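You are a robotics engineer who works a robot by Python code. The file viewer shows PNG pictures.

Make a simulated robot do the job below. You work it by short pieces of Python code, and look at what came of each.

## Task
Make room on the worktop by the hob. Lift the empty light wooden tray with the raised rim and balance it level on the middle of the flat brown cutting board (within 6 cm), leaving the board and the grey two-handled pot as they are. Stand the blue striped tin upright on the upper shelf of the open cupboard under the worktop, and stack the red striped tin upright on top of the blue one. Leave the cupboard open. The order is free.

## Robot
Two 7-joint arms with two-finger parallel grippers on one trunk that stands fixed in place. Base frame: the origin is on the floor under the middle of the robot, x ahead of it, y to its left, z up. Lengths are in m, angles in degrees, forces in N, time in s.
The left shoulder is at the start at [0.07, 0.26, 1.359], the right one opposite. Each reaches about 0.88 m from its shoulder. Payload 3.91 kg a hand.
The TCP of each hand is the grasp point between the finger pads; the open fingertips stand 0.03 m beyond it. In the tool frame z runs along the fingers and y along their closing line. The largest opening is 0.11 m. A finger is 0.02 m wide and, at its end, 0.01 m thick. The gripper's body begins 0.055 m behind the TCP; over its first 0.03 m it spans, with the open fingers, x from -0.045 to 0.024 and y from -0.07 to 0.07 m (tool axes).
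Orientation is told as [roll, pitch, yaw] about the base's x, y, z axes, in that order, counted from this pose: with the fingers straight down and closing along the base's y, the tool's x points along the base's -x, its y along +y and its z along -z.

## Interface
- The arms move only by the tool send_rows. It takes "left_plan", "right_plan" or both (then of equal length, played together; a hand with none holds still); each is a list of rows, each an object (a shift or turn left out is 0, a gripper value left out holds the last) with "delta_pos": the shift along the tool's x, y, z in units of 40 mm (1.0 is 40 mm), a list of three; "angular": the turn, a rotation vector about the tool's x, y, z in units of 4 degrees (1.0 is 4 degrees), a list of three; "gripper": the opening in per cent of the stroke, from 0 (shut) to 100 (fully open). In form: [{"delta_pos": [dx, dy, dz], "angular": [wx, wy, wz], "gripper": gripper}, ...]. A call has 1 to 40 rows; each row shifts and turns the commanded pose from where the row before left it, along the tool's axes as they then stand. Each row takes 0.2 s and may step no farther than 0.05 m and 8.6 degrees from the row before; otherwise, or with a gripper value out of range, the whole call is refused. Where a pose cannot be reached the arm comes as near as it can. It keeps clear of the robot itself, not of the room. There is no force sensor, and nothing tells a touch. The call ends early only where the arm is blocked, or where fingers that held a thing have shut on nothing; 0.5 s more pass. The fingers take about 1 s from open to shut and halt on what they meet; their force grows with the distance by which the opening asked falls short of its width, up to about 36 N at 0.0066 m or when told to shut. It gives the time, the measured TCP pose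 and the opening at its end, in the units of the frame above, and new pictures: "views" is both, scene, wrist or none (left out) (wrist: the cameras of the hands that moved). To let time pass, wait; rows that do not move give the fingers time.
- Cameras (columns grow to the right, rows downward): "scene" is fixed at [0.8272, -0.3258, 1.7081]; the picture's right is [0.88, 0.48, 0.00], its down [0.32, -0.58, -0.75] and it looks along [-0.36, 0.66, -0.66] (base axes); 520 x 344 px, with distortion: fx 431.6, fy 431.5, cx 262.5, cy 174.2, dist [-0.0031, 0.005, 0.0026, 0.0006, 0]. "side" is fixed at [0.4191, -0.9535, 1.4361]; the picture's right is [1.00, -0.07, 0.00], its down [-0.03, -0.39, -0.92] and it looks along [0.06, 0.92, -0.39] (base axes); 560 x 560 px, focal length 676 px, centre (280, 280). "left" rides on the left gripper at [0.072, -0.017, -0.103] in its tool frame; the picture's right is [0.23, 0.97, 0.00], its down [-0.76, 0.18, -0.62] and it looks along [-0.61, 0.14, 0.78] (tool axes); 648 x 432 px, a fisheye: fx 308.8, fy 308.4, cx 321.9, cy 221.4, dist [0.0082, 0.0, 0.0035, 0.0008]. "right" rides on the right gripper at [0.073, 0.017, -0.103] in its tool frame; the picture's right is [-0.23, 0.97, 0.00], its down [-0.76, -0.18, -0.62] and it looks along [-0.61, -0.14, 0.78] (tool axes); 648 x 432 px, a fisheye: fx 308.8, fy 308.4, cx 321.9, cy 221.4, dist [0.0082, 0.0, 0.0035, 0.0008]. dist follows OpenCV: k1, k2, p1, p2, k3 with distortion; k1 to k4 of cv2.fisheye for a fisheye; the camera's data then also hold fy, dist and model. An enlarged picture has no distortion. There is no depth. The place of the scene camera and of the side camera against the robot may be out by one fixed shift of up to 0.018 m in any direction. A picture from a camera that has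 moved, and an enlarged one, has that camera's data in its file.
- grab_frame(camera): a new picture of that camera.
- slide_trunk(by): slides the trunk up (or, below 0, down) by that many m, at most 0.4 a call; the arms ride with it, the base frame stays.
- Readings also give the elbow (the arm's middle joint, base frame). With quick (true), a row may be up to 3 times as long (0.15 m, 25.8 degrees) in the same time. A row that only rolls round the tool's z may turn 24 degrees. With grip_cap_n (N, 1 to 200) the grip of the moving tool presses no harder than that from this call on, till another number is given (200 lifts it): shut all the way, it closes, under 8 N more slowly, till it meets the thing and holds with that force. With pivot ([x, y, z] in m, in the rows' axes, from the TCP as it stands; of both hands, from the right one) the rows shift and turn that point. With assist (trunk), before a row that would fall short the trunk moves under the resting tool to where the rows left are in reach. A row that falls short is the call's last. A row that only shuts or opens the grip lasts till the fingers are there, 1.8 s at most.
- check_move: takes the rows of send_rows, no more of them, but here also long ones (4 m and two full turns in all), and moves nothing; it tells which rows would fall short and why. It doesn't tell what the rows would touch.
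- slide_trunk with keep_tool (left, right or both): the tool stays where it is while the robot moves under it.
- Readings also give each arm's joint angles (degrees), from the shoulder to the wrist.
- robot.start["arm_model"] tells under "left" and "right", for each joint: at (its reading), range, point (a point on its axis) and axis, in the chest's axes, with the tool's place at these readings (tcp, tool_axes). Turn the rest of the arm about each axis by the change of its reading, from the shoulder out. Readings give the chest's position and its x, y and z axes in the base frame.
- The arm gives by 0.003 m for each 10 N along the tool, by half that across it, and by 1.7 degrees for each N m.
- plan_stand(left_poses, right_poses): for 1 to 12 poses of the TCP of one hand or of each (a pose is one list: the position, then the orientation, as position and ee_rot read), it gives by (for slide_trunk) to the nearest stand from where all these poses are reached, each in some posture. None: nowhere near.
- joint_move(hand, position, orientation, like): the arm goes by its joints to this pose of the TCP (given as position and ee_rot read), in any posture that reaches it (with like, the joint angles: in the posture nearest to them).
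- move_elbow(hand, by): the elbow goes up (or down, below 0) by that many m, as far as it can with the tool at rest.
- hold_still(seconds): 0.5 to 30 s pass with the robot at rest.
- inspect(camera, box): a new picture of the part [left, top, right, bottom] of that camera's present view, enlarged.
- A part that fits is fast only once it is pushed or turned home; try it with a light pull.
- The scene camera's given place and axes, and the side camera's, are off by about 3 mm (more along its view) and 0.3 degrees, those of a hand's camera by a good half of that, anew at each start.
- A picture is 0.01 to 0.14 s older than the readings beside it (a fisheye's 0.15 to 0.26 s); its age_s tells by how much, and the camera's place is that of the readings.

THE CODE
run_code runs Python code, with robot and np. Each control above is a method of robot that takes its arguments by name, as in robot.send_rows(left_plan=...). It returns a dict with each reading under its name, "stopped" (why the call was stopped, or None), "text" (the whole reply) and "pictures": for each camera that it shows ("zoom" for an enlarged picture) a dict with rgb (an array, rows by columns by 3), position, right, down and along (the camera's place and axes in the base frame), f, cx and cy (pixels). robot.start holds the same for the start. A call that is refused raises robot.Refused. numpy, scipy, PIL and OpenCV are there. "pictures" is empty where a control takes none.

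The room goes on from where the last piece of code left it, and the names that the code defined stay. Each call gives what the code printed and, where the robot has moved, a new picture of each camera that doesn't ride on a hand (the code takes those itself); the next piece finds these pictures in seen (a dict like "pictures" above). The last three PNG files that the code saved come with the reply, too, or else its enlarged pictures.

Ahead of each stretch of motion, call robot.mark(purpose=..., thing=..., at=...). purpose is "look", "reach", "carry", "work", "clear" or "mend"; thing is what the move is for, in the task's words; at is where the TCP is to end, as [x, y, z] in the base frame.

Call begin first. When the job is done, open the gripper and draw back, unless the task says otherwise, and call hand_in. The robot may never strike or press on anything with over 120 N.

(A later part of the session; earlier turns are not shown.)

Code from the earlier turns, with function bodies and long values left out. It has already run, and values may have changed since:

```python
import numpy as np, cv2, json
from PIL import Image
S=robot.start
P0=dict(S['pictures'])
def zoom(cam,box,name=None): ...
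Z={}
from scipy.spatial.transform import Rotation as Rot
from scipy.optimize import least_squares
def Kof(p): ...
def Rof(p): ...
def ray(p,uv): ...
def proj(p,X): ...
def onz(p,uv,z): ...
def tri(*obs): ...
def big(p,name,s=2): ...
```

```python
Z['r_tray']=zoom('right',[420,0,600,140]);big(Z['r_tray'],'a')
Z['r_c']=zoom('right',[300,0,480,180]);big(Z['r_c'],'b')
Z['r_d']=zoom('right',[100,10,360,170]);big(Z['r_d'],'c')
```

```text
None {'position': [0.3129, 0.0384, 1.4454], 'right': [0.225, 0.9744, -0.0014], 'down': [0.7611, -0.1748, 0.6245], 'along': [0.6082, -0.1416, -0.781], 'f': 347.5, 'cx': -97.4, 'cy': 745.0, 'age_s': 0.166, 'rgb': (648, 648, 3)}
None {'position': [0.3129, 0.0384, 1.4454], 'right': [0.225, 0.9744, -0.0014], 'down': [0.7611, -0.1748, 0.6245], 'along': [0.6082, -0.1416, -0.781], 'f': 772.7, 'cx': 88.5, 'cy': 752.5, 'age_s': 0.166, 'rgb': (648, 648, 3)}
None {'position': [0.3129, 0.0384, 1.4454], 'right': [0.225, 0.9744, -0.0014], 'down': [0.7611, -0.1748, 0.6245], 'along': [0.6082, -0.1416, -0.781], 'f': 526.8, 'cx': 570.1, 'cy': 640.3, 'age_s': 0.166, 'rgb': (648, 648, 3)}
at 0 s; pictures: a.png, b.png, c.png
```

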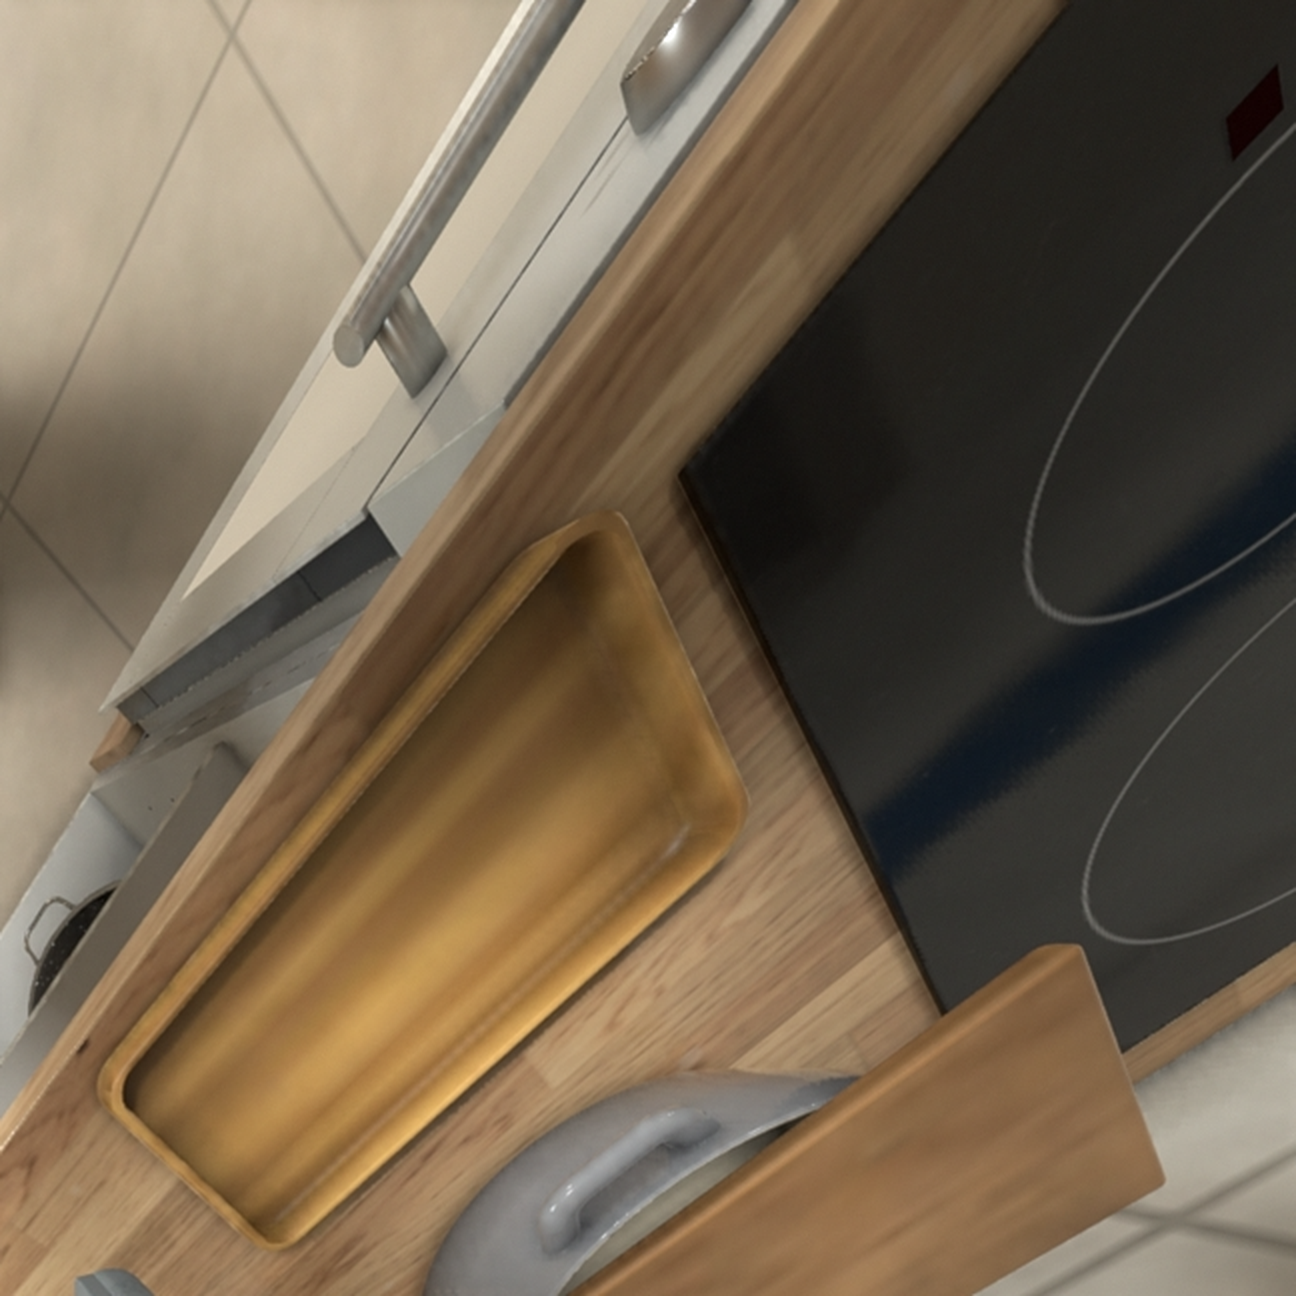

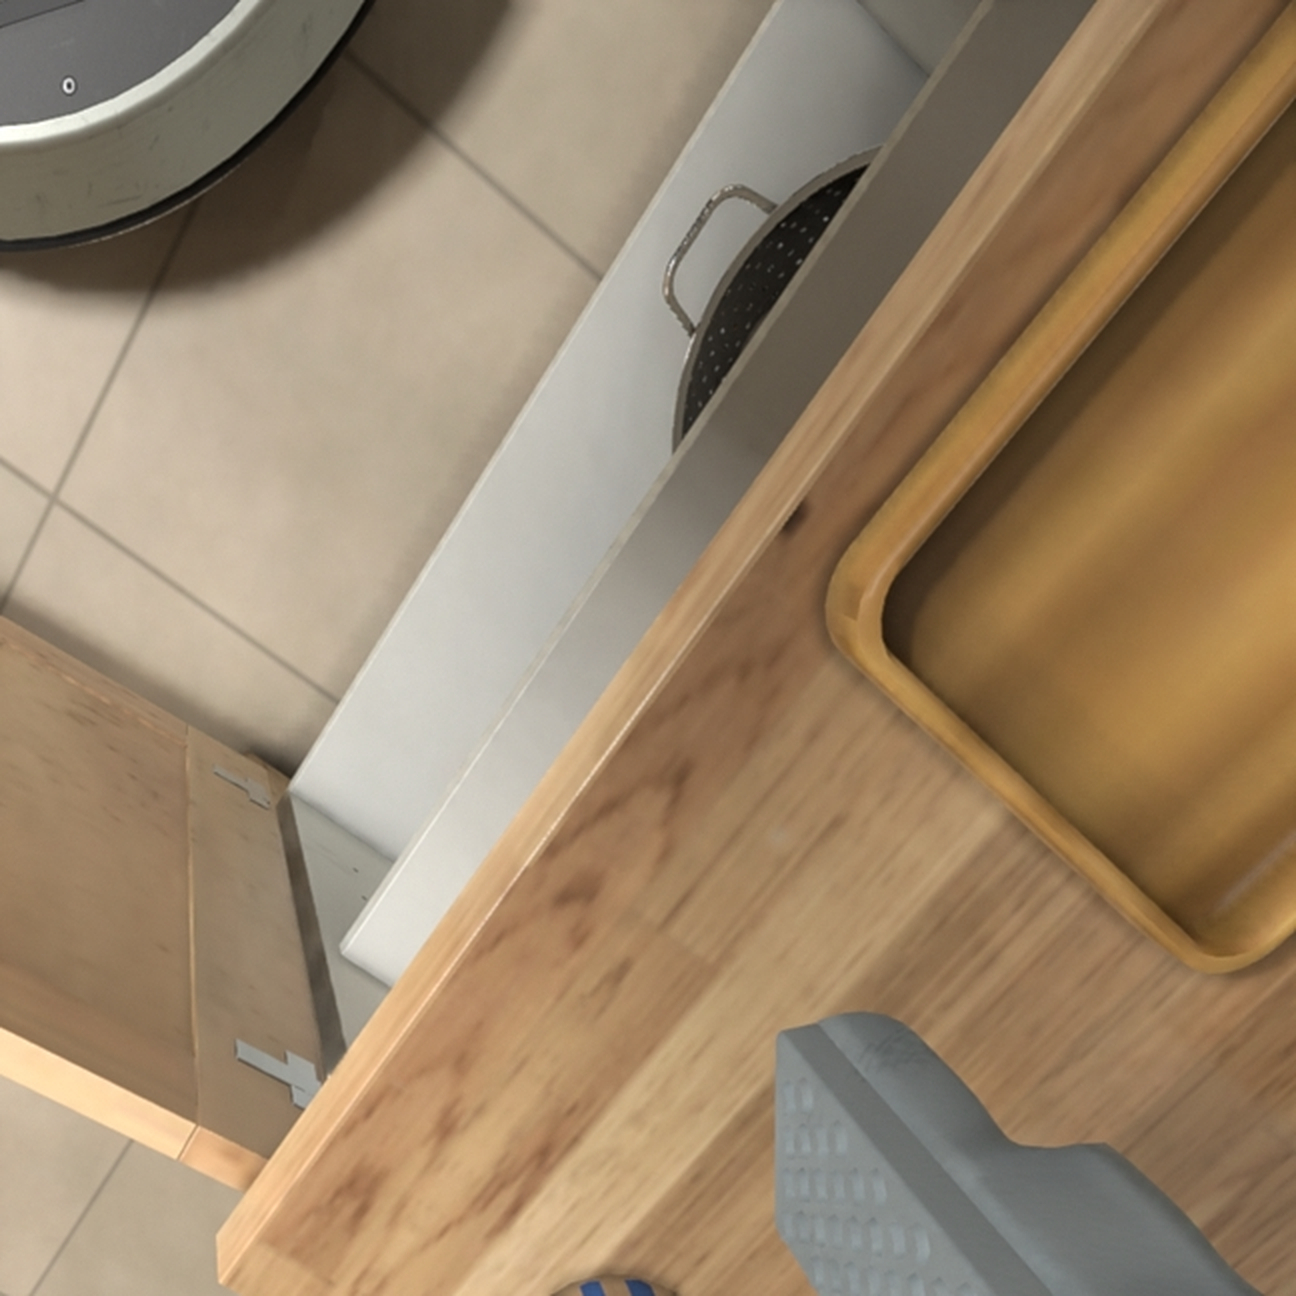

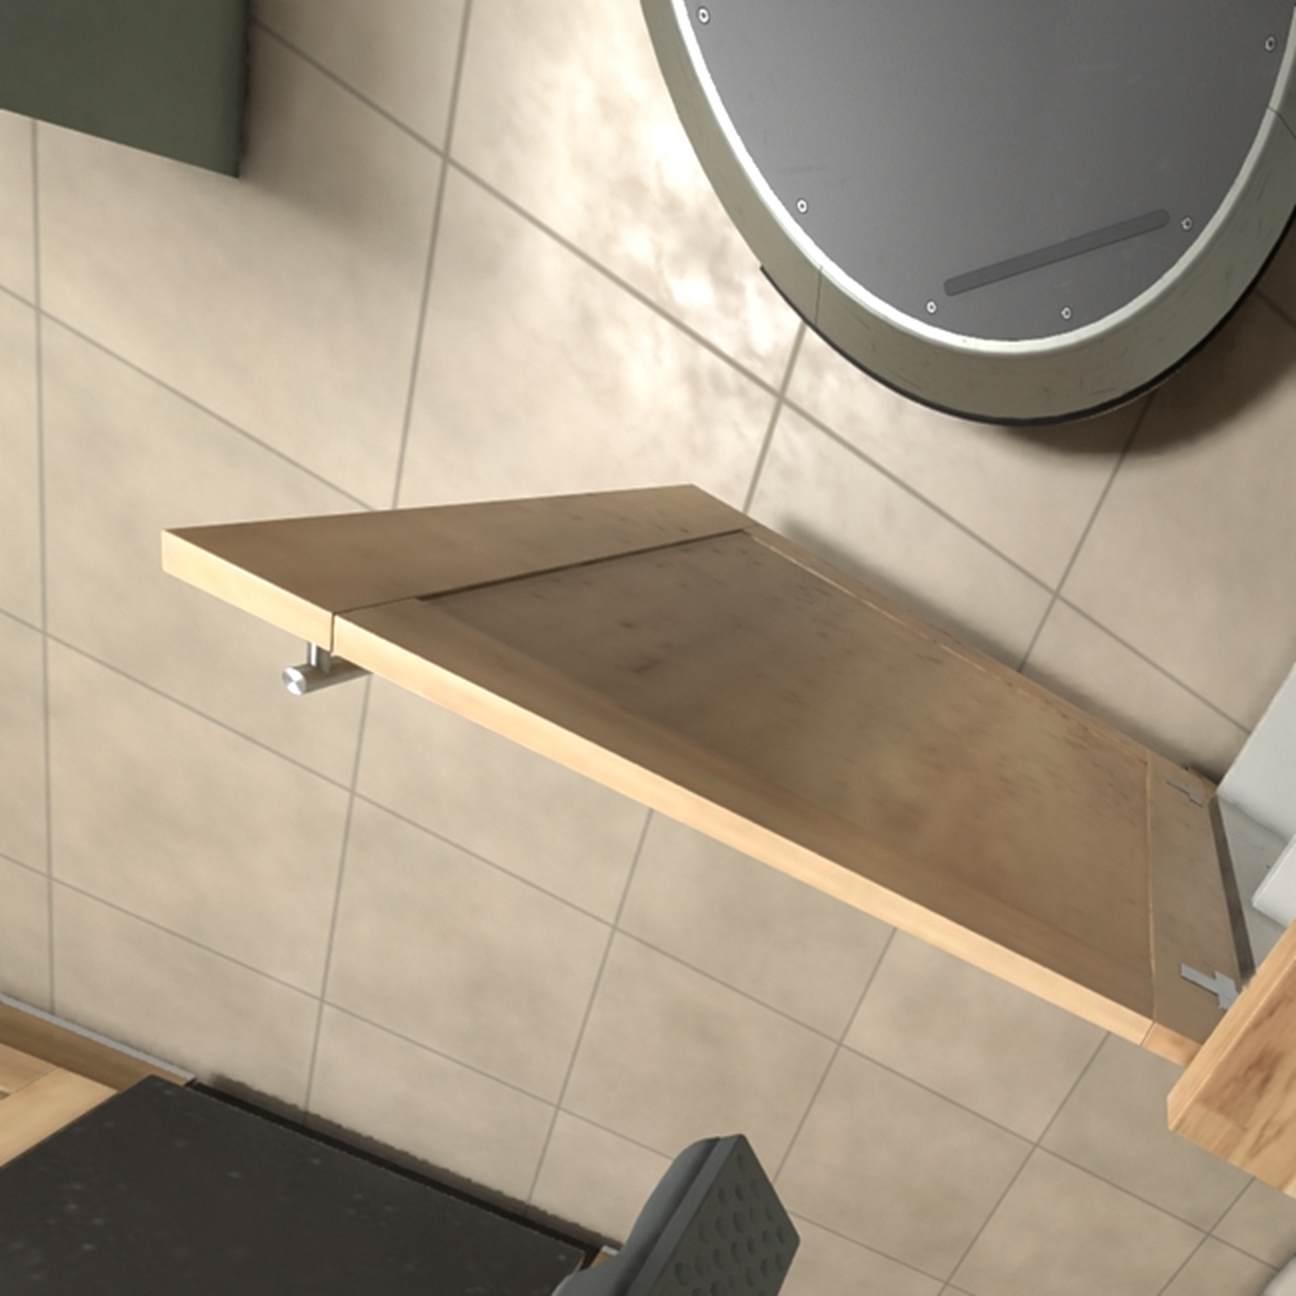

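```python
camof=lambda k:{'sc':'scene','sd':'side','l_':'left','r_':'right'}[k[:2]]
F={
'knot':{'sc_tray':(229,648),'sd_tray':(565,791),'l_tray':(194,485),'r_c':(797,517)},
'wt_top':{'sd_t':(277,919),'r_t':(131,765)},
'wt_bot':{'sd_t':(272,1053),'r_t':(125,706)},
'blue':{'sc_t':(243,364),'sd_t':(441,320),'r_t':(665,1041)},
'red':{'sc_t':(782,255),'sd_t':(787,172)},
'hobfr':{'l_tray':(1084,55),'r_tray':(682,474)},
'mark':{'sc_b':(54,107),'sd_tray':(378,199),'l_b':(1232,94)},
'plank':{'sc_tray':(749,251),'l_tray':(961,957),'r_tray':(553,1087)},
'bfl':{'sc_b':(150,115),'sd_b':(50,354),'l_b':(808,432),'r_tray':(1078,946)},
'bbl':{'sc_b':(537,52),'sd_b':(399,257),'l_b':(955,835),'r_tray':(1165,1183)},
'bfr':{'sc_b':(421,538),'sd_b':(724,502),'l_b':(82,815)},
'bbr':{'sc_b':(877,443),'sd_b':(1054,388)},
'shl':{'sd2':(320,536),'r_tray':(222,742)},
'd1i':{'sd_t':(93,1076),'r_t':(102,575)},
'd1o':{'sd_t':(146,1093),'r_t':(80,615)},
'd2i':{'sd2':(140,1010),'r_d':(334,613)},
'd2o':{'sd2':(176,1032),'r_d':(331,651)},
}
for n,o in F.items():
    print(n,*tri(*[(Z[k],np.array(v)/2) for k,v in o.items()]))
cams=['scene','side','left','right']
def adj(p,c):
    q=dict(p);R=Rot.from_rotvec(c[3:6]).as_matrix()
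    q['position']=np.array(p['position'])+c[:3]
    for a in('right','down','along'):q[a]=R@np.array(p[a])
    return q
names=list(F)
X0=np.array([tri(*[(Z[k],np.array(v)/2) for k,v in F[n].items()])[0] for n in names])
def unpack(x):
    sh=x[:3];C={c:x[3+6*i:9+6*i].copy() for i,c in enumerate(cams)}
    pr=[sh/0.01]
    for c in cams:
        s=1 if c in('scene','side') else .55
        pr+= [C[c][:3]/(0.003*s),C[c][3:]/(np.radians(.3)*s)]
    for c in('scene','side'):C[c][:3]+=sh
    return C,x[27:].reshape(-1,3),np.concatenate(pr)
def res(x):
    C,X,pr=unpack(x);r=[pr]
    for n,P in zip(names,X):
        for k,v in F[n].items():
            o,d=ray(adj(Z[k],C[camof(k)]),np.array(v)/2)
            r.append(np.cross(P-o,d)/0.001)
    return np.concatenate(r)
sol=least_squares(res,np.r_[np.zeros(27),X0.ravel()])
CC,X,pr=unpack(sol.x);print(sol.cost,sol.x[:3])
for c in cams:print(c,CC[c][:3],np.degrees(CC[c][3:]))
L=dict(zip(names,X))
for n in names:print(n,L[n])
A=lambda k:adj(Z[k],CC[camof(k)])
```

```text
knot [0.4064 0.2001 0.9146] [0.0091 0.0041 0.0088 0.0018]
wt_top [ 0.6177 -0.0152  0.9171] [0.002 0.002]
wt_bot [ 0.6177 -0.0164  0.878 ] [0.0015 0.0015]
blue [0.6816 0.1236 1.0241] [0.0057 0.0019 0.0044]
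red [0.8122 0.2313 1.0297] [0.0013 0.0013]
hobfr [0.2454 0.4628 0.9091] [0.0023 0.0023]
mark [0.3333 0.7445 0.9285] [0.0064 0.0039 0.0076]
plank [0.49   0.4879 0.9281] [0.0284 0.0216 0.0079]
bfl [0.4472 0.5999 1.045 ] [0.0052 0.0027 0.0047 0.0009]
bbl [0.5835 0.7359 1.0457] [0.0055 0.0033 0.0038 0.0017]
bfr [0.6546 0.4001 1.0418] [0.0081 0.0042 0.005 ]
bbr [0.7895 0.5184 1.0491] [0.002 0.002]
shl [0.2628 0.4349 0.5311] [0.0023 0.0023]
d1i [ 0.5717 -0.0142  0.8717] [0.0018 0.0018]
d1o [ 0.5839 -0.0244  0.8722] [0.0017 0.0017]
d2i [ 0.2873 -0.3426  0.8693] [0.0029 0.0029]
d2o [ 0.3    -0.3538  0.8705] [0.0032 0.0032]
311.45214141126814 [ 0.0039  0.0147 -0.0037]
scene [ 0.0022  0.0149 -0.0058] [ 0.2478 -0.4016 -0.082 ]
side [ 0.006   0.0159 -0.002 ] [-0.3324  0.009  -0.067 ]
left [-0.0016 -0.0025  0.0022] [-0.0714  0.1467 -0.0832]
right [ 0.0015  0.0021 -0.0021] [ 0.0139 -0.0405 -0.0455]
knot [0.4112 0.2036 0.9137]
wt_top [ 0.6213 -0.0132  0.9149]
wt_bot [ 0.6213 -0.0143  0.8761]
blue [0.6884 0.1325 1.0196]
red [0.8212 0.2548 1.018 ]
hobfr [0.246  0.459  0.9154]
mark [0.3381 0.758  0.9181]
plank [0.4948 0.493  0.925 ]
bfl [0.4529 0.6097 1.0369]
bbl [0.5909 0.7488 1.037 ]
bfr [0.6606 0.4028 1.0391]
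bbr [0.799  0.5485 1.0354]
shl [0.268  0.4393 0.5251]
d1i [ 0.5755 -0.0121  0.8698]
d1o [ 0.5876 -0.0223  0.8704]
d2i [ 0.2923 -0.3373  0.8708]
d2o [ 0.3049 -0.3484  0.8721]
at 0 s; pictures: none, as the robot has not moved
```

```python
del F['plank']['sc_tray']
sol=least_squares(res,np.r_[np.zeros(27),X0.ravel()])
CC,X,pr=unpack(sol.x);print(sol.cost,sol.x[:3])
for c in cams:print(c,CC[c][:3],np.degrees(CC[c][3:]))
L=dict(zip(names,X))
for n in names:print(n,L[n])
h=lambda k,uv,z:onz(A(k),np.array(uv)/2,z)
ZT=L['wt_top'][2]
print('front edge',[h('sd_tray',(0,577),ZT),h('sd_tray',(1120,1005),ZT),h('l_tray',(705,0),ZT),h('l_tray',(0,650),ZT),h('r_c',(1150,0),ZT)])
print('end edge',h('sd_t',(1120,384),ZT),h('sc_t',(310,692),ZT),h('sc_t',(1040,484),ZT),h('r_t',(845,1157),ZT))
```

```text
8.306778800036492 [ 0.0062  0.0062 -0.0012]
scene [ 0.0063  0.0073 -0.0012] [ 0.0887 -0.256  -0.0138]
side [ 0.0068  0.0056 -0.0013] [-0.3544 -0.0213 -0.0076]
left [-0.0014 -0.0002  0.0015] [-0.0399  0.113  -0.0127]
right [ 0.0012  0.     -0.0015] [ 0.0373 -0.0245 -0.1202]
knot [0.4108 0.2026 0.9089]
wt_top [ 0.6231 -0.0159  0.9111]
wt_bot [ 0.6231 -0.017   0.872 ]
blue [0.6896 0.1289 1.0172]
red [0.8227 0.2489 1.0168]
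hobfr [0.2454 0.4622 0.91  ]
mark [0.3363 0.7601 0.9144]
plank [0.5073 0.5105 0.9084]
bfl [0.4525 0.6109 1.0345]
bbl [0.5913 0.7505 1.0348]
bfr [0.6617 0.4041 1.0353]
bbr [0.8001 0.5438 1.0342]
shl [0.2669 0.4417 0.5165]
d1i [ 0.577  -0.0147  0.8655]
d1o [ 0.5892 -0.025   0.8662]
d2i [ 0.2913 -0.3425  0.8661]
d2o [ 0.304  -0.3537  0.8674]
front edge [array([0.2325, 0.3716, 0.9111]), array([0.5518, 0.0575, 0.9111]), array([0.2596, 0.3521, 0.9111]), array([0.4787, 0.1322, 0.9111]), array([0.3182, 0.285 , 0.9111])]
end edge [0.9708 0.329  0.9111] [0.7361 0.0974 0.9111] [0.9233 0.2859 0.9111] [0.8575 0.2173 0.9111]
at 0 s; pictures: none, as the robot has not moved
```

```python
ZT=0.910
ang=np.radians(45.2);U=np.array([np.cos(ang),np.sin(ang),0]);V=np.array([-np.sin(ang),np.cos(ang),0]);O=np.array([0.6231,-0.0159,0])
RC=np.array([U,V,[0,0,1]]).T
toC=lambda P:(np.array(P)-O)@RC
toB=lambda c:O+np.array(c)@RC.T
for n in names:print(n,toC(L[n]))
print('robot',toC([0,0,0]),'Lsh',toC([.07,.26,0]),'Rsh',toC([.07,-.26,0]))
zs=L['shl'][2]
print('shelf',toC(h('r_t',(277,367),zs)),toC(h('r_t',(333,408),zs)),toC(h('r_c',(993,0),zs)),toC(h('sd2',(570,676),zs)),toC(h('sd2',(736,298),zs)))
print('door end',h('r_d',(163,530),.866),toC(h('r_d',(163,530),.866)),toC(h('r_d',(163,568),.866)))
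# tray outer rim edges
for z in(0.940,0.945,0.950):
    print(z)
    print(' front  l',toC(h('l_tray',(222,522),z)),toC(h('l_tray',(850,17),z)),'sc',toC(h('sc_tray',(176,160),z)),toC(h('sc_tray',(260,560),z)))
    print(' back   l',toC(h('l_tray',(560,1008),z)),toC(h('l_tray',(1100,697),z)),'sc',toC(h('sc_tray',(778,475),z)),toC(h('sc_tray',(622,87),z)),'sd',toC(h('sd_tray',(1030,484),z)),toC(h('sd_tray',(540,324),z)),'r',toC(h('r_tray',(310,1233),z)),toC(h('r_tray',(720,863),z)))
    print(' left   l',toC(h('l_tray',(945,55),z)),toC(h('l_tray',(1130,595),z)),'sc',toC(h('sc_tray',(215,108),z)),toC(h('sc_tray',(565,56),z)),'sd',toC(h('sd_tray',(100,424),z)),toC(h('sd_tray',(440,321),z)))
    print(' right  l',toC(h('l_tray',(197,625),z)),toC(h('l_tray',(480,1005),z)),'r',toC(h('r_c',(870,680),z)),toC(h('r_c',(1185,960),z)))
# tins
for n,k,a,b in[('blue','sd_t',(309,320),(574,320)),('blue','sc_t',(122,364),(364,364)),('red','sd_t',(664,172),(911,178)),('red','sc_t',(663,245),(902,268))]:
    print(n,np.linalg.norm(h(k,a,1.016)-h(k,b,1.016)))
print(toC(h('sd_t',(420,725),ZT)),np.linalg.norm((h('sd_t',(420,725),ZT)-L['blue'])[:2]),np.linalg.norm((h('sd_t',(760,540),ZT)-L['red'])[:2]))
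A0={c:adj(P0[c],CC[c]) for c in cams}
j=tri((A0['scene'],(437,219)),(A0['side'],(440,196)));print('jar top',toC(j[0]),j[1])
print('oven handle',toC(tri((A('r_tray'),(349/2,345/2)),(A0['side'],(106,340)))[0]))
print('oven corner',toC(tri((A('r_tray'),(369/2,508/2)),(A('sd2'),(85,113)))[0]))
```

```text
knot [0.0054 0.3046 0.9089]
wt_top [0.     0.     0.9111]
wt_bot [-0.0008 -0.0008  0.872 ]
blue [0.1496 0.0549 1.0172]
red [0.3285 0.045  1.0168]
hobfr [0.0731 0.6048 0.91  ]
mark [0.3485 0.7502 0.9144]
plank [0.2919 0.4531 0.9084]
bfl [0.3246 0.5627 1.0345]
bbl [0.5214 0.5626 1.0348]
bfr [0.3252 0.2685 1.0353]
bbr [0.5218 0.2688 1.0342]
shl [0.0737 0.5752 0.5165]
d1i [-0.0316  0.0336  0.8655]
d1o [-0.0304  0.0176  0.8662]
d2i [-0.4655  0.0053  0.8661]
d2o [-0.4645 -0.0116  0.8674]
robot [-0.4278  0.4533  0.    ] Lsh [-0.194   0.5869  0.    ] Rsh [-0.5629  0.2205  0.    ]
shelf [0.0727 0.0375 0.5165] [0.1087 0.0356 0.5165] [0.0726 0.5193 0.5165] [0.0738 0.3517 0.5165] [0.4945 0.5815 0.5165]
door end [ 0.2461 -0.3953  0.866 ] [-0.5349  0.0001  0.866 ] [-0.5344 -0.0162  0.866 ]
0.94
 front  l [0.0226 0.3153 0.94  ] [0.033  0.5476 0.94  ] sc [0.0315 0.5394 0.94  ] [0.0207 0.3153 0.94  ]
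 back   l [0.212  0.3067 0.94  ] [0.2235 0.539  0.94  ] sc [0.2115 0.3033 0.94  ] [0.2226 0.5344 0.94  ] sd [0.2182 0.3099 0.94  ] [0.2278 0.5373 0.94  ] r [0.216  0.3049 0.94  ] [0.2244 0.5417 0.94  ]
 left   l [0.0533 0.5662 0.94  ] [0.2002 0.5599 0.94  ] sc [0.0534 0.5682 0.94  ] [0.2052 0.5614 0.94  ] sd [0.0618 0.573  0.94  ] [0.2073 0.5658 0.94  ]
 right  l [0.0387 0.2857 0.94  ] [0.1937 0.2798 0.94  ] r [0.0424 0.2838 0.94  ] [0.1921 0.2801 0.94  ]
0.945
 front  l [0.0233 0.3171 0.945 ] [0.0336 0.547  0.945 ] sc [0.0308 0.5336 0.945 ] [0.0201 0.3109 0.945 ]
 back   l [0.2108 0.3085 0.945 ] [0.2222 0.5385 0.945 ] sc [0.2097 0.299  0.945 ] [0.2207 0.5286 0.945 ] sd [0.2079 0.3016 0.945 ] [0.2174 0.5267 0.945 ] r [0.2121 0.3044 0.945 ] [0.2204 0.5389 0.945 ]
 left   l [0.0536 0.5655 0.945 ] [0.1991 0.5593 0.945 ] sc [0.0526 0.5622 0.945 ] [0.2034 0.5554 0.945 ] sd [0.0531 0.562  0.945 ] [0.1971 0.5548 0.945 ]
 right  l [0.0392 0.2878 0.945 ] [0.1926 0.2819 0.945 ] r [0.0402 0.2836 0.945 ] [0.1884 0.2799 0.945 ]
0.95
 front  l [0.0239 0.3188 0.95  ] [0.0341 0.5465 0.95  ] sc [0.0302 0.5277 0.95  ] [0.0195 0.3065 0.95  ]
 back   l [0.2095 0.3103 0.95  ] [0.2208 0.5381 0.95  ] sc [0.2078 0.2946 0.95  ] [0.2189 0.5227 0.95  ] sd [0.1976 0.2932 0.95  ] [0.2071 0.516  0.95  ] r [0.2082 0.304  0.95  ] [0.2164 0.536  0.95  ]
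 left   l [0.0539 0.5647 0.95  ] [0.198  0.5586 0.95  ] sc [0.0518 0.5561 0.95  ] [0.2016 0.5494 0.95  ] sd [0.0444 0.551  0.95  ] [0.1869 0.5439 0.95  ]
 right  l [0.0397 0.2898 0.95  ] [0.1916 0.284  0.95  ] r [0.038  0.2833 0.95  ] [0.1847 0.2797 0.95  ]
blue 0.0738474495608718
blue 0.07396873733108952
red 0.07447696761211996
red 0.0743486368766272
[0.1193 0.0344 0.91  ] 0.036619724122146896 0.03746286807628082
jar top [0.4697 0.1367 1.03  ] [0.0007 0.0007]
oven handle [-0.0508  0.6492  0.7144]
oven corner [0.0002 0.6007 0.7595]
at 0 s; pictures: none, as the robot has not moved
```

```python
AM=S['arm_model']
R0=np.diag([-1.,1,-1])
def rpy2R(e): return Rot.from_euler('xyz',e,degrees=True).as_matrix()@R0
def R2rpy(R): return Rot.from_matrix(R@R0.T).as_euler('xyz',degrees=True)
def rodr(a,t):
    K=np.array([[0,-a[2],a[1]],[a[2],0,-a[0]],[-a[1],a[0],0]]);return np.eye(3)+np.sin(t)*K+(1-np.cos(t))*K@K
def fk(q,zc,hand='left'):
    m=AM[hand];R=np.eye(3);t=np.array([0,0,zc]);pts=[];axs=[]
    for i in range(7):
        p=np.array(m['point'][i]);a=np.array(m['axis'][i]);a=a/np.linalg.norm(a)
        pts.append(R@p+t);axs.append(R@a)
        Ri=rodr(a,np.radians(q[i]-m['at'][i]))
        t=t+R@(p-Ri@p);R=R@Ri
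    return R@np.array(m['tcp'])+t,R@np.array(m['tool_axes']).T,np.array(pts),np.array(axs)
for q in([0,0,0,90,0,0,0],[0,0,0,90,0,30,0],[0,30,0,90,0,0,0],[30,0,0,90,0,0,0],[0,0,30,90,0,0,0],[0,0,0,90,30,30,0]):
    p,R,pts,_=fk(q,1.358);print(q,'tcp',p,'x',R[:,0],'z',R[:,2],'elbow',pts[3],'wrist',pts[5])
r=robot.check_move(left_plan=[{'delta_pos':[0,0,1]}]*5);print(r)
big(zoom('scene',[0,0,200,190]),'a');big(zoom('side',[0,0,280,280]),'b');big(zoom('scene',[0,100,260,344]),'c')
```

```text
[0, 0, 0, 90, 0, 0, 0] tcp [0.6004 0.2601 0.9487] x [ 0.      0.0004 -1.    ] z [ 1.     -0.0002  0.    ] elbow [0.1008 0.26   0.9797] wrist [0.4104 0.26   0.9487]
[0, 0, 0, 90, 0, 30, 0] tcp [0.575  0.26   1.0437] x [ 0.5     0.0003 -0.866 ] z [ 0.866  -0.0003  0.5   ] elbow [0.1008 0.26   0.9797] wrist [0.4104 0.26   0.9487]
[0, 30, 0, 90, 0, 0, 0] tcp [0.6004 0.4648 1.0036] x [ 0.      0.5003 -0.8658] z [ 1.     -0.0002 -0.    ] elbow [0.1008 0.4492 1.0305] wrist [0.4104 0.4647 1.0036]
[30, 0, 0, 90, 0, 0, 0] tcp [0.7341 0.26   1.2688] x [ 0.5     0.0004 -0.866 ] z [ 0.866  -0.0003  0.5   ] elbow [0.2859 0.26   1.0459] wrist [0.5695 0.2599 1.1739]
[0, 0, 30, 90, 0, 0, 0] tcp [0.5293 0.5253 0.9487] x [-0.      0.0003 -1.    ] z [0.8661 0.4998 0.0001] elbow [0.0967 0.2755 0.9797] wrist [0.3648 0.4303 0.9488]
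[0, 0, 0, 90, 30, 30, 0] tcp [0.5425 0.3811 1.0437] x [ 0.433   0.2502 -0.8659] z [0.7501 0.4327 0.5001] elbow [0.1008 0.26   0.9797] wrist [0.4001 0.2987 0.9488]
{'stopped': None, 'text': 'every row is in reach', 'every row is in reach': '', 'pictures': {}}
None {'position': [0.8272, -0.3258, 1.7081], 'right': [0.8752, 0.4837, 0.0], 'down': [0.3188, -0.5769, -0.752], 'along': [-0.3637, 0.6582, -0.6592], 'f': 782.8, 'cx': 481.8, 'cy': 318.0, 'age_s': 0.041, 'rgb': (347, 520, 3)}
None {'position': [0.4191, -0.9535, 1.4361], 'right': [0.9978, -0.0659, 0.0], 'down': [-0.0258, -0.3899, -0.9205], 'along': [0.0607, 0.9185, -0.3907], 'f': 1352.0, 'cx': 560.0, 'cy': 560.0, 'age_s': 0.082, 'rgb': (560, 560, 3)}
None {'position': [0.8272, -0.3258, 1.7081], 'right': [0.8752, 0.4837, 0.0], 'down': [0.3188, -0.5769, -0.752], 'along': [-0.3637, 0.6582, -0.6592], 'f': 612.5, 'cx': 376.9, 'cy': 106.1, 'age_s': 0.041, 'rgb': (347, 520, 3)}
at 0 s; pictures: scene, side, a.png, b.png, c.png
```

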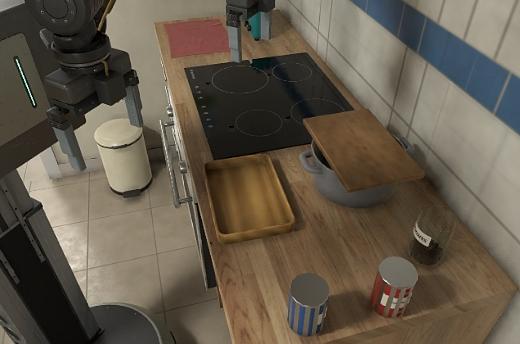

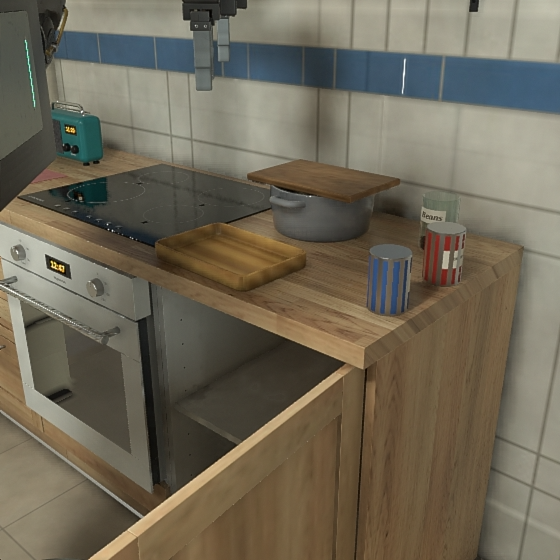

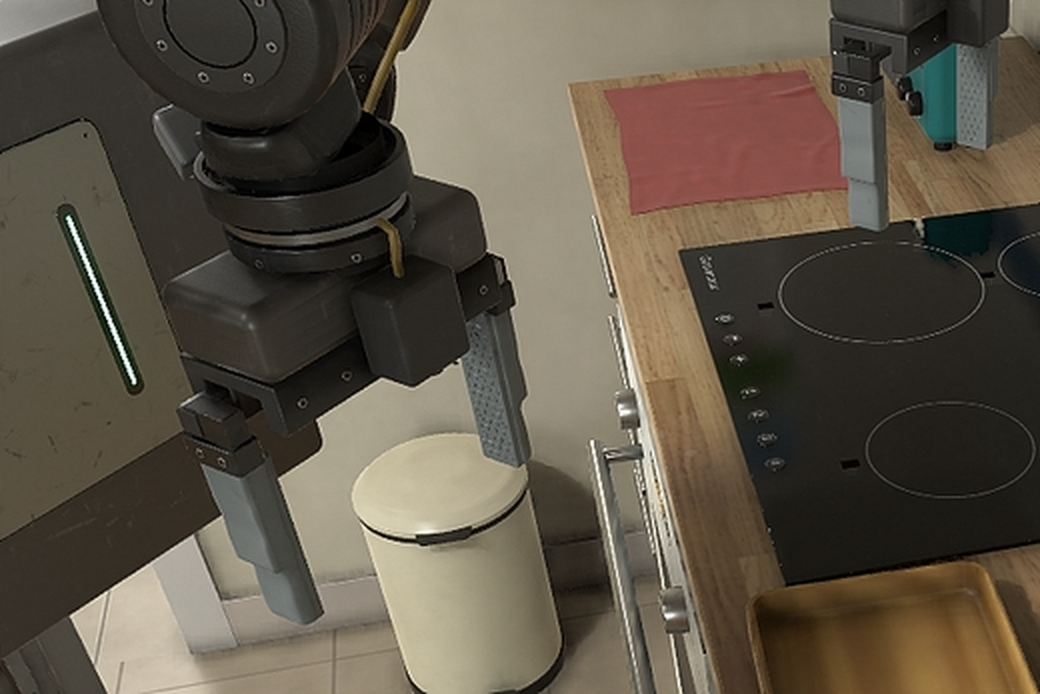

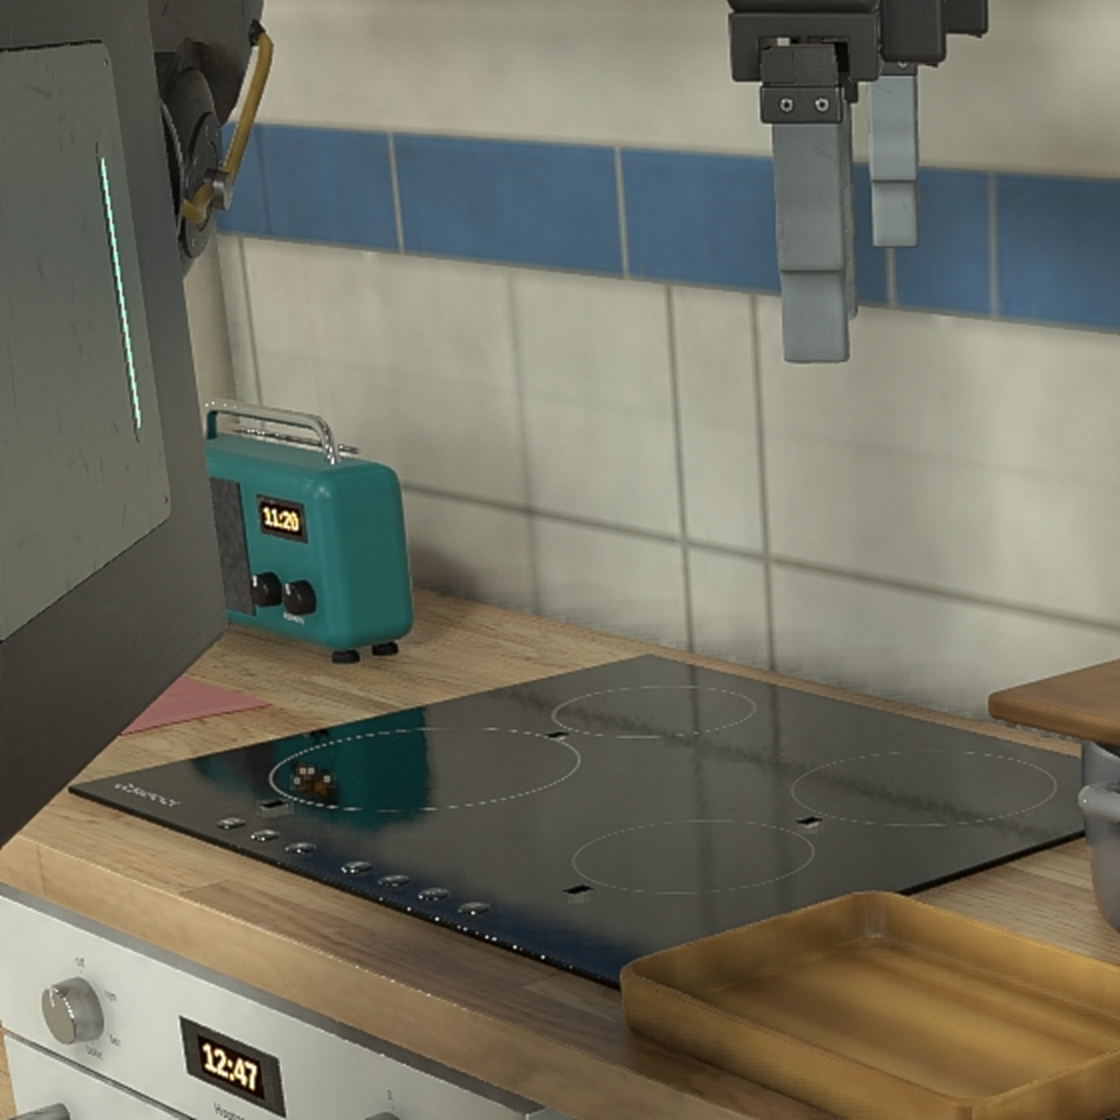

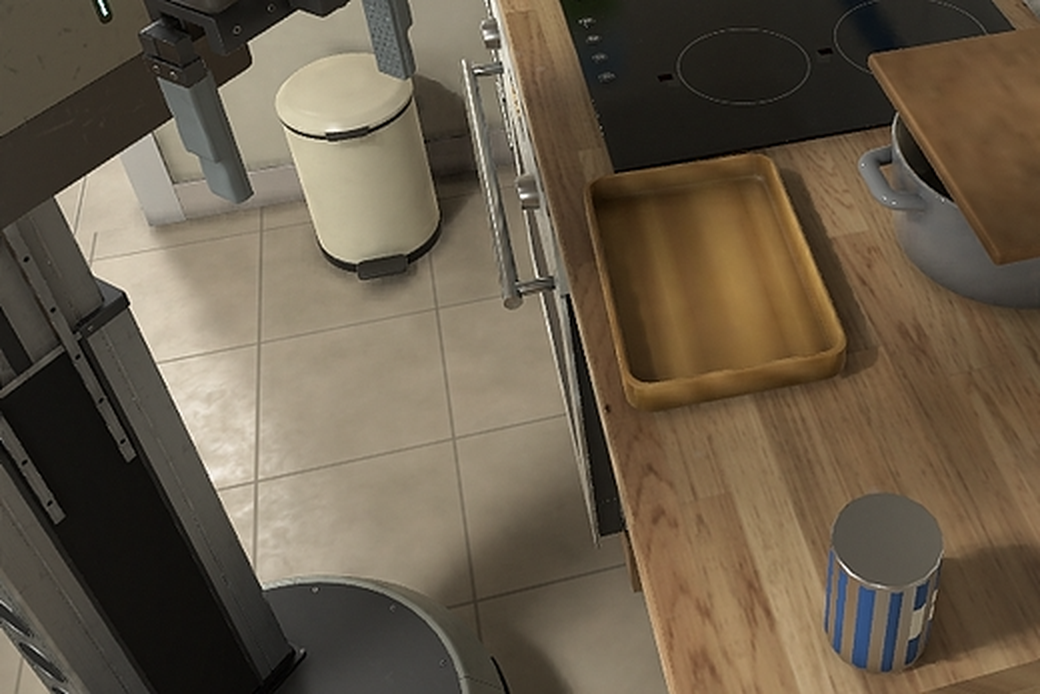

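```python
p_,Rz0,pts0,ax0=fk([0]*7,0);print(p_,Rz0,pts0,ax0)
SH=pts0[1].copy();E0=pts0[3]-SH;F0=pts0[5]-pts0[3];E0[1]=F0[1]=0;LT=np.linalg.norm(p_-pts0[5])
ey=np.array([0,1.,0]);ez=np.array([0,0,1.])
wrap=lambda a:(np.array(a)+180)%360-180
LIM=np.array(AM['left']['range'])
def ik(p,R,zc,psi):
    # psi: 0 elbow down, +90 out to the left, 180 up
    s=SH+[0,0,zc];w=np.array(p)-LT*R[:,2]-s;d=np.linalg.norm(w)
    a,b=np.linalg.norm(E0),np.linalg.norm(F0);c=(d*d-a*a-b*b)/(2*a*b)
    if abs(c)>1:return []
    q4=np.arccos(c)+np.arctan2(E0[0],-E0[2])-np.arctan2(F0[0],-F0[2])
    R4=rodr(-ey,q4);wl=E0+R4@F0;n=wl/d;m=E0-n*(E0@n);m/=np.linalg.norm(m)
    N=w/d;M=-ez+N*N[2];M/=np.linalg.norm(M);M=rodr(N,np.radians(psi))@M
    Rs=np.array([N,M,np.cross(N,M)]).T@np.array([n,m,np.cross(n,m)])
    e=Rot.from_matrix(Rs).as_euler('YXZ',degrees=True)
    f=Rot.from_matrix((Rs@R4).T@R@Rz0.T).as_euler('ZYZ',degrees=True)
    out=[]
    for s1 in([-e[0],e[1],e[2]],[-e[0]+180,180-e[1],e[2]+180]):
        for s2 in([f[0],-f[1],f[2]],[f[0]+180,f[1],f[2]+180]):
            q=wrap(s1+[np.degrees(q4)]+s2)
            if np.all(q>=LIM[:,0])and np.all(q<=LIM[:,1]):out.append(q)
    return out
def psi_of(q):
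    _,_,pt,_=fk(q,0);w=pt[5]-pt[1];N=w/np.linalg.norm(w);M=-ez+N*N[2];M/=np.linalg.norm(M);e=pt[3]-pt[1]
    return np.degrees(np.arctan2(e@np.cross(N,M),e@M))
q0=np.array(S['left_joint angles']);print(psi_of(q0),ik(S['left_position'],rpy2R(S['left_ee_rot']),1.3583,psi_of(q0)))
BOX={'worktop':([0,0,.85],[.62,2,.912]),'oven':([0,.58,0],[.62,2,.9]),'handle':([-.065,.64,.69],[0,1.2,.74]),'knobs':([-.03,.68,.78],[0,1.2,.84]),
'side':([.03,0,0],[.62,.037,.9]),'door':([-.54,-.02,.1],[.03,.036,.868]),'shelf':([.072,0,.498],[.62,.6,.517]),'board':([.32,.265,.91],[.525,.565,1.07]),'jar':([.43,.095,.91],[.51,.18,1.04])}
def bdist(c,b): return np.linalg.norm(np.maximum(0,np.maximum(np.array(b[0])-c,c-np.array(b[1]))),axis=-1)
def clear(q,zc):
    p,R,pt,_=fk(q,zc);t=np.linspace(0,1,9)[:,None]
    parts={'upper':(pt[1]+t*(pt[3]-pt[1]),.06),'fore':(pt[3]+t*(pt[5]-pt[3]),.055),'cam':(np.array([p+R@[.075,-.017,-.108]]),.022),
    'body':(np.array([p+R@[x,y,z] for x in(-.03,.03) for y in(-.07,.07) for z in(-.055,-.1)]),.0)}
    best=(9,'')
    for k,(P,r) in parts.items():
        c=toC(P)
        for n,b in BOX.items():
            d=bdist(c,b).min()-r
            if d<best[0]:best=(round(float(d),3),k+'-'+n)
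    return best
def side(yaw,pitch,camup=False):
    R=rpy2R([0,-(90-pitch),yaw])
    return R@np.diag([-1.,-1,1]) if camup else R
def show(name,p,R,zc,ps=range(-30,200,20)):
    print('==',name,np.round(p,3),zc)
    for s in ps:
        for q in ik(p,R,zc,s):print('  ',s,np.round(q),np.round(fk(q,zc)[2][3],2),clear(q,zc))
show('tray',toB([.031,.428,.951]),rpy2R([0,0,-47.5]),1.358)
show('tray place',toB([.3315,.416,1.077]),rpy2R([0,0,-44.8]),1.358)
show('blue',[.6896,.1289,.975],side(0,25),1.358)
show('red',[.8227,.2489,.975],side(0,25),1.358)
show('out',toB([-.08,.22,1.0]),side(0,25),1.358)
show('low',toB([-.08,.22,.65]),side(0,25),1.0)
show('shelf',toB([.16,.25,.585]),side(10,25),1.05)
show('stack',toB([.16,.25,.69]),side(10,25),1.08)
```

```text
[ 0.0698  0.2603 -0.8779] [[-1.      0.0002  0.    ]
 [ 0.0002  1.      0.0002]
 [-0.      0.0002 -1.    ]] [[ 0.0698  0.1875  0.0001]
 [ 0.0698  0.2599  0.0001]
 [ 0.0698  0.26   -0.1134]
 [ 0.1008  0.26   -0.3783]
 [ 0.0698  0.2601 -0.6104]
 [ 0.0699  0.2601 -0.6879]
 [ 0.0698  0.2602 -0.7429]] [[ 0.     -1.     -0.0002]
 [ 1.     -0.      0.0001]
 [-0.0001 -0.0003  1.    ]
 [-0.0001 -1.     -0.0003]
 [ 1.     -0.0001  0.0001]
 [-0.0001 -1.     -0.0002]
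 [-0.     -0.0002  1.    ]]
136.92481951971868 [array([  -6.3878,  141.8406,    2.3405,  118.4859,  -43.7954,   63.4886,
       -158.787 ])]
== tray [0.341 0.308 0.951] 1.358
   50 [   1.   40.  -22.  130.   40. -109.   -6.] [0.1  0.49 1.06] (0.089, 'upper-worktop')
   70 [ 14.  54. -42. 130.  48. -96.   9.] [0.15 0.55 1.13] (0.116, 'body-board')
   90 [ 40.  62. -77. 130.  53. -81.  21.] [0.21 0.58 1.21] (0.122, 'body-board')
   110 [  74.   60. -118.  130.   54.  -65.   33.] [0.27 0.57 1.29] (0.138, 'body-board')
   130 [  95.   49. -147.  130.   52.  -50.   47.] [0.33 0.53 1.36] (0.165, 'cam-worktop')
== tray place [0.562 0.512 1.077] 1.358
   50 [  41.   48.  -21.   82.   54. -110.  -36.] [0.26 0.53 1.18] (0.081, 'body-board')
   70 [ 52.  58. -46.  82.  69. -97. -29.] [0.26 0.57 1.24] (0.133, 'body-board')
   90 [ 73.  63. -81.  82.  83. -84. -26.] [0.26 0.58 1.31] (0.189, 'cam-board')
   110 [  98.   61. -119.   82.  -83.   69.  154.] [0.28 0.58 1.37] (0.096, 'fore-board')
   130 [-66. 127.  32.  82. -67.  55. 150.] [0.3  0.55 1.43] (0.069, 'body-board')
   150 [-60. 138.  11.  82. -46.  43. 139.] [0.33 0.51 1.48] (0.047, 'body-board')
== blue [0.69  0.129 0.975] 1.358
   -10 [ 18. -11.  -8.  84. -21. -39.  14.] [0.21 0.18 1.02] (0.036, 'cam-worktop')
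   10 [ 21.   0. -23.  84. -23. -44.  34.] [0.23 0.25 1.02] (0.019, 'body-worktop')
   30 [ 27.  10. -40.  84. -21. -50.  52.] [0.26 0.31 1.04] (0.004, 'body-worktop')
   50 [ 37.  18. -58.  84. -18. -55.  70.] [0.3  0.35 1.07] (-0.002, 'cam-worktop')
   70 [ 49.  23. -78.  84. -13. -59.  86.] [0.35 0.38 1.13] (-0.004, 'cam-worktop')
   90 [  62.   23. -100.   84.   -8.  -62.  103.] [0.38 0.38 1.18] (0.003, 'cam-worktop')
   110 [  74.   19. -120.   84.   -2.  -63.  119.] [0.42 0.36 1.24] (0.015, 'cam-worktop')
   130 [  84.   11. -138.   84.    5.  -62.  135.] [0.44 0.31 1.29] (0.028, 'cam-worktop')
== red [0.823 0.249 0.975] 1.358
   -30 [ 44. -11.  27.  48.   1. -24. -30.] [0.35 0.2  1.11] (0.017, 'cam-worktop')
   -10 [ 41.  -4.   9.  48.  -1. -24.  -8.] [0.34 0.24 1.09] (0.019, 'cam-worktop')
   10 [ 41.   3. -10.  48.  -3. -24.  14.] [0.34 0.27 1.09] (0.018, 'cam-worktop')
   30 [ 44.  10. -29.  48.  -5. -25.  35.] [0.35 0.31 1.11] (0.015, 'cam-worktop')
   50 [ 49.  15. -49.  48.  -6. -25.  56.] [0.36 0.34 1.13] (0.011, 'cam-worktop')
   70 [ 55.  19. -69.  48.  -6. -26.  76.] [0.38 0.36 1.16] (0.008, 'cam-worktop')
   90 [ 63.  20. -91.  48.  -6. -27.  95.] [0.39 0.36 1.19] (0.008, 'cam-worktop')
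   110 [  70.   19. -112.   48.   -4.  -28.  114.] [0.41 0.36 1.22] (0.011, 'cam-worktop')
   130 [  77.   15. -132.   48.   -3.  -29.  133.] [0.43 0.34 1.25] (0.014, 'cam-worktop')
== out [0.411 0.082 1.   ] 1.358
   -30 [-23. -10. -28. 126. -41. -47.  21.] [-0.05  0.18  1.01] (0.223, 'body-door')
   -10 [-14.   3. -39. 126. -45. -60.  39.] [0.   0.26 0.98] (0.193, 'upper-worktop')
   10 [ -2.  14. -53. 126. -45. -73.  53.] [0.07 0.33 0.98] (0.1, 'upper-worktop')
   30 [ 13.  22. -70. 126. -42. -87.  67.] [0.16 0.37 1.01] (0.048, 'upper-worktop')
   50 [ 30.  25. -88. 126. -35. -99.  82.] [0.25 0.39 1.05] (0.078, 'upper-worktop')
   70 [  47.   23. -107.  126.  -25. -108.   99.] [0.33 0.38 1.11] (0.1, 'body-worktop')
   90 [  63.   16. -124.  126.  -12. -114.  119.] [0.39 0.34 1.17] (0.105, 'body-worktop')
== low [0.411 0.082 0.65 ] 1.0
   -30 [-23. -11. -28. 128. -40. -48.  20.] [-0.05  0.17  0.65] (0.153, 'upper-worktop')
   -10 [-14.   3. -39. 128. -45. -61.  37.] [0.   0.26 0.63] (0.104, 'upper-handle')
   10 [ -2.  14. -53. 128. -45. -75.  52.] [0.08 0.33 0.63] (0.027, 'upper-handle')
   30 [ 13.  22. -69. 128. -41. -88.  66.] [0.16 0.37 0.65] (-0.02, 'upper-handle')
   50 [  30.   25.  -88.  128.  -35. -100.   81.] [0.25 0.39 0.69] (-0.036, 'upper-oven')
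   70 [  48.   23. -107.  128.  -25. -109.   99.] [0.33 0.38 0.75] (-0.033, 'upper-worktop')
== shelf [0.558 0.274 0.585] 1.05
   -30 [ -0. -20.  20.  98.   4. -28. -25.] [0.1  0.14 0.69] (0.026, 'cam-shelf')
   -10 [ -3.  -7.   4.  98. -15. -30.   9.] [0.08 0.22 0.67] (0.053, 'body-shelf')
   10 [ -3.   7. -10.  98. -28. -36.  38.] [0.08 0.3  0.67] (0.031, 'body-shelf')
   30 [  2.  20. -26.  98. -33. -44.  60.] [0.11 0.38 0.69] (-0.041, 'upper-handle')
   50 [ 10.  31. -44.  98. -34. -53.  78.] [0.15 0.44 0.72] (-0.06, 'upper-handle')
   70 [ 24.  39. -67.  98. -31. -62.  95.] [0.21 0.48 0.77] (-0.06, 'upper-oven')
   90 [ 42.  41. -93.  98. -26. -70. 110.] [0.27 0.49 0.82] (-0.06, 'upper-worktop')
   110 [  59.   38. -118.   98.  -19.  -76.  126.] [0.33 0.47 0.87] (-0.06, 'upper-worktop')
   130 [  71.   29. -140.   98.  -11.  -80.  142.] [0.39 0.43 0.92] (-0.055, 'fore-worktop')
== stack [0.558 0.274 0.69 ] 1.08
   -30 [  1. -22.  18. 111.  -2. -41. -22.] [0.1  0.13 0.73] (0.024, 'fore-worktop')
   -10 [ -2.  -7.   4. 111. -12. -43.   5.] [0.09 0.21 0.7 ] (0.023, 'fore-worktop')
   10 [ -1.   8. -10. 111. -20. -48.  29.] [0.09 0.3  0.7 ] (0.03, 'fore-worktop')
   30 [  3.  22. -24. 111. -24. -55.  50.] [0.12 0.39 0.73] (-0.055, 'upper-handle')
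   50 [ 12.  34. -42. 111. -25. -62.  69.] [0.16 0.46 0.77] (-0.06, 'upper-oven')
   70 [ 27.  43. -65. 111. -23. -69.  87.] [0.22 0.5  0.82] (-0.06, 'upper-worktop')
   90 [ 48.  46. -93. 111. -19. -76. 104.] [0.28 0.51 0.89] (-0.06, 'upper-worktop')
   110 [  68.   42. -120.  111.  -13.  -81.  122.] [0.34 0.49 0.95] (-0.055, 'fore-worktop')
   130 [  82.   32. -142.  111.   -6.  -84.  139.] [0.39 0.44 1.01] (-0.055, 'fore-worktop')
at 0 s; pictures: none, as the robot has not moved
```

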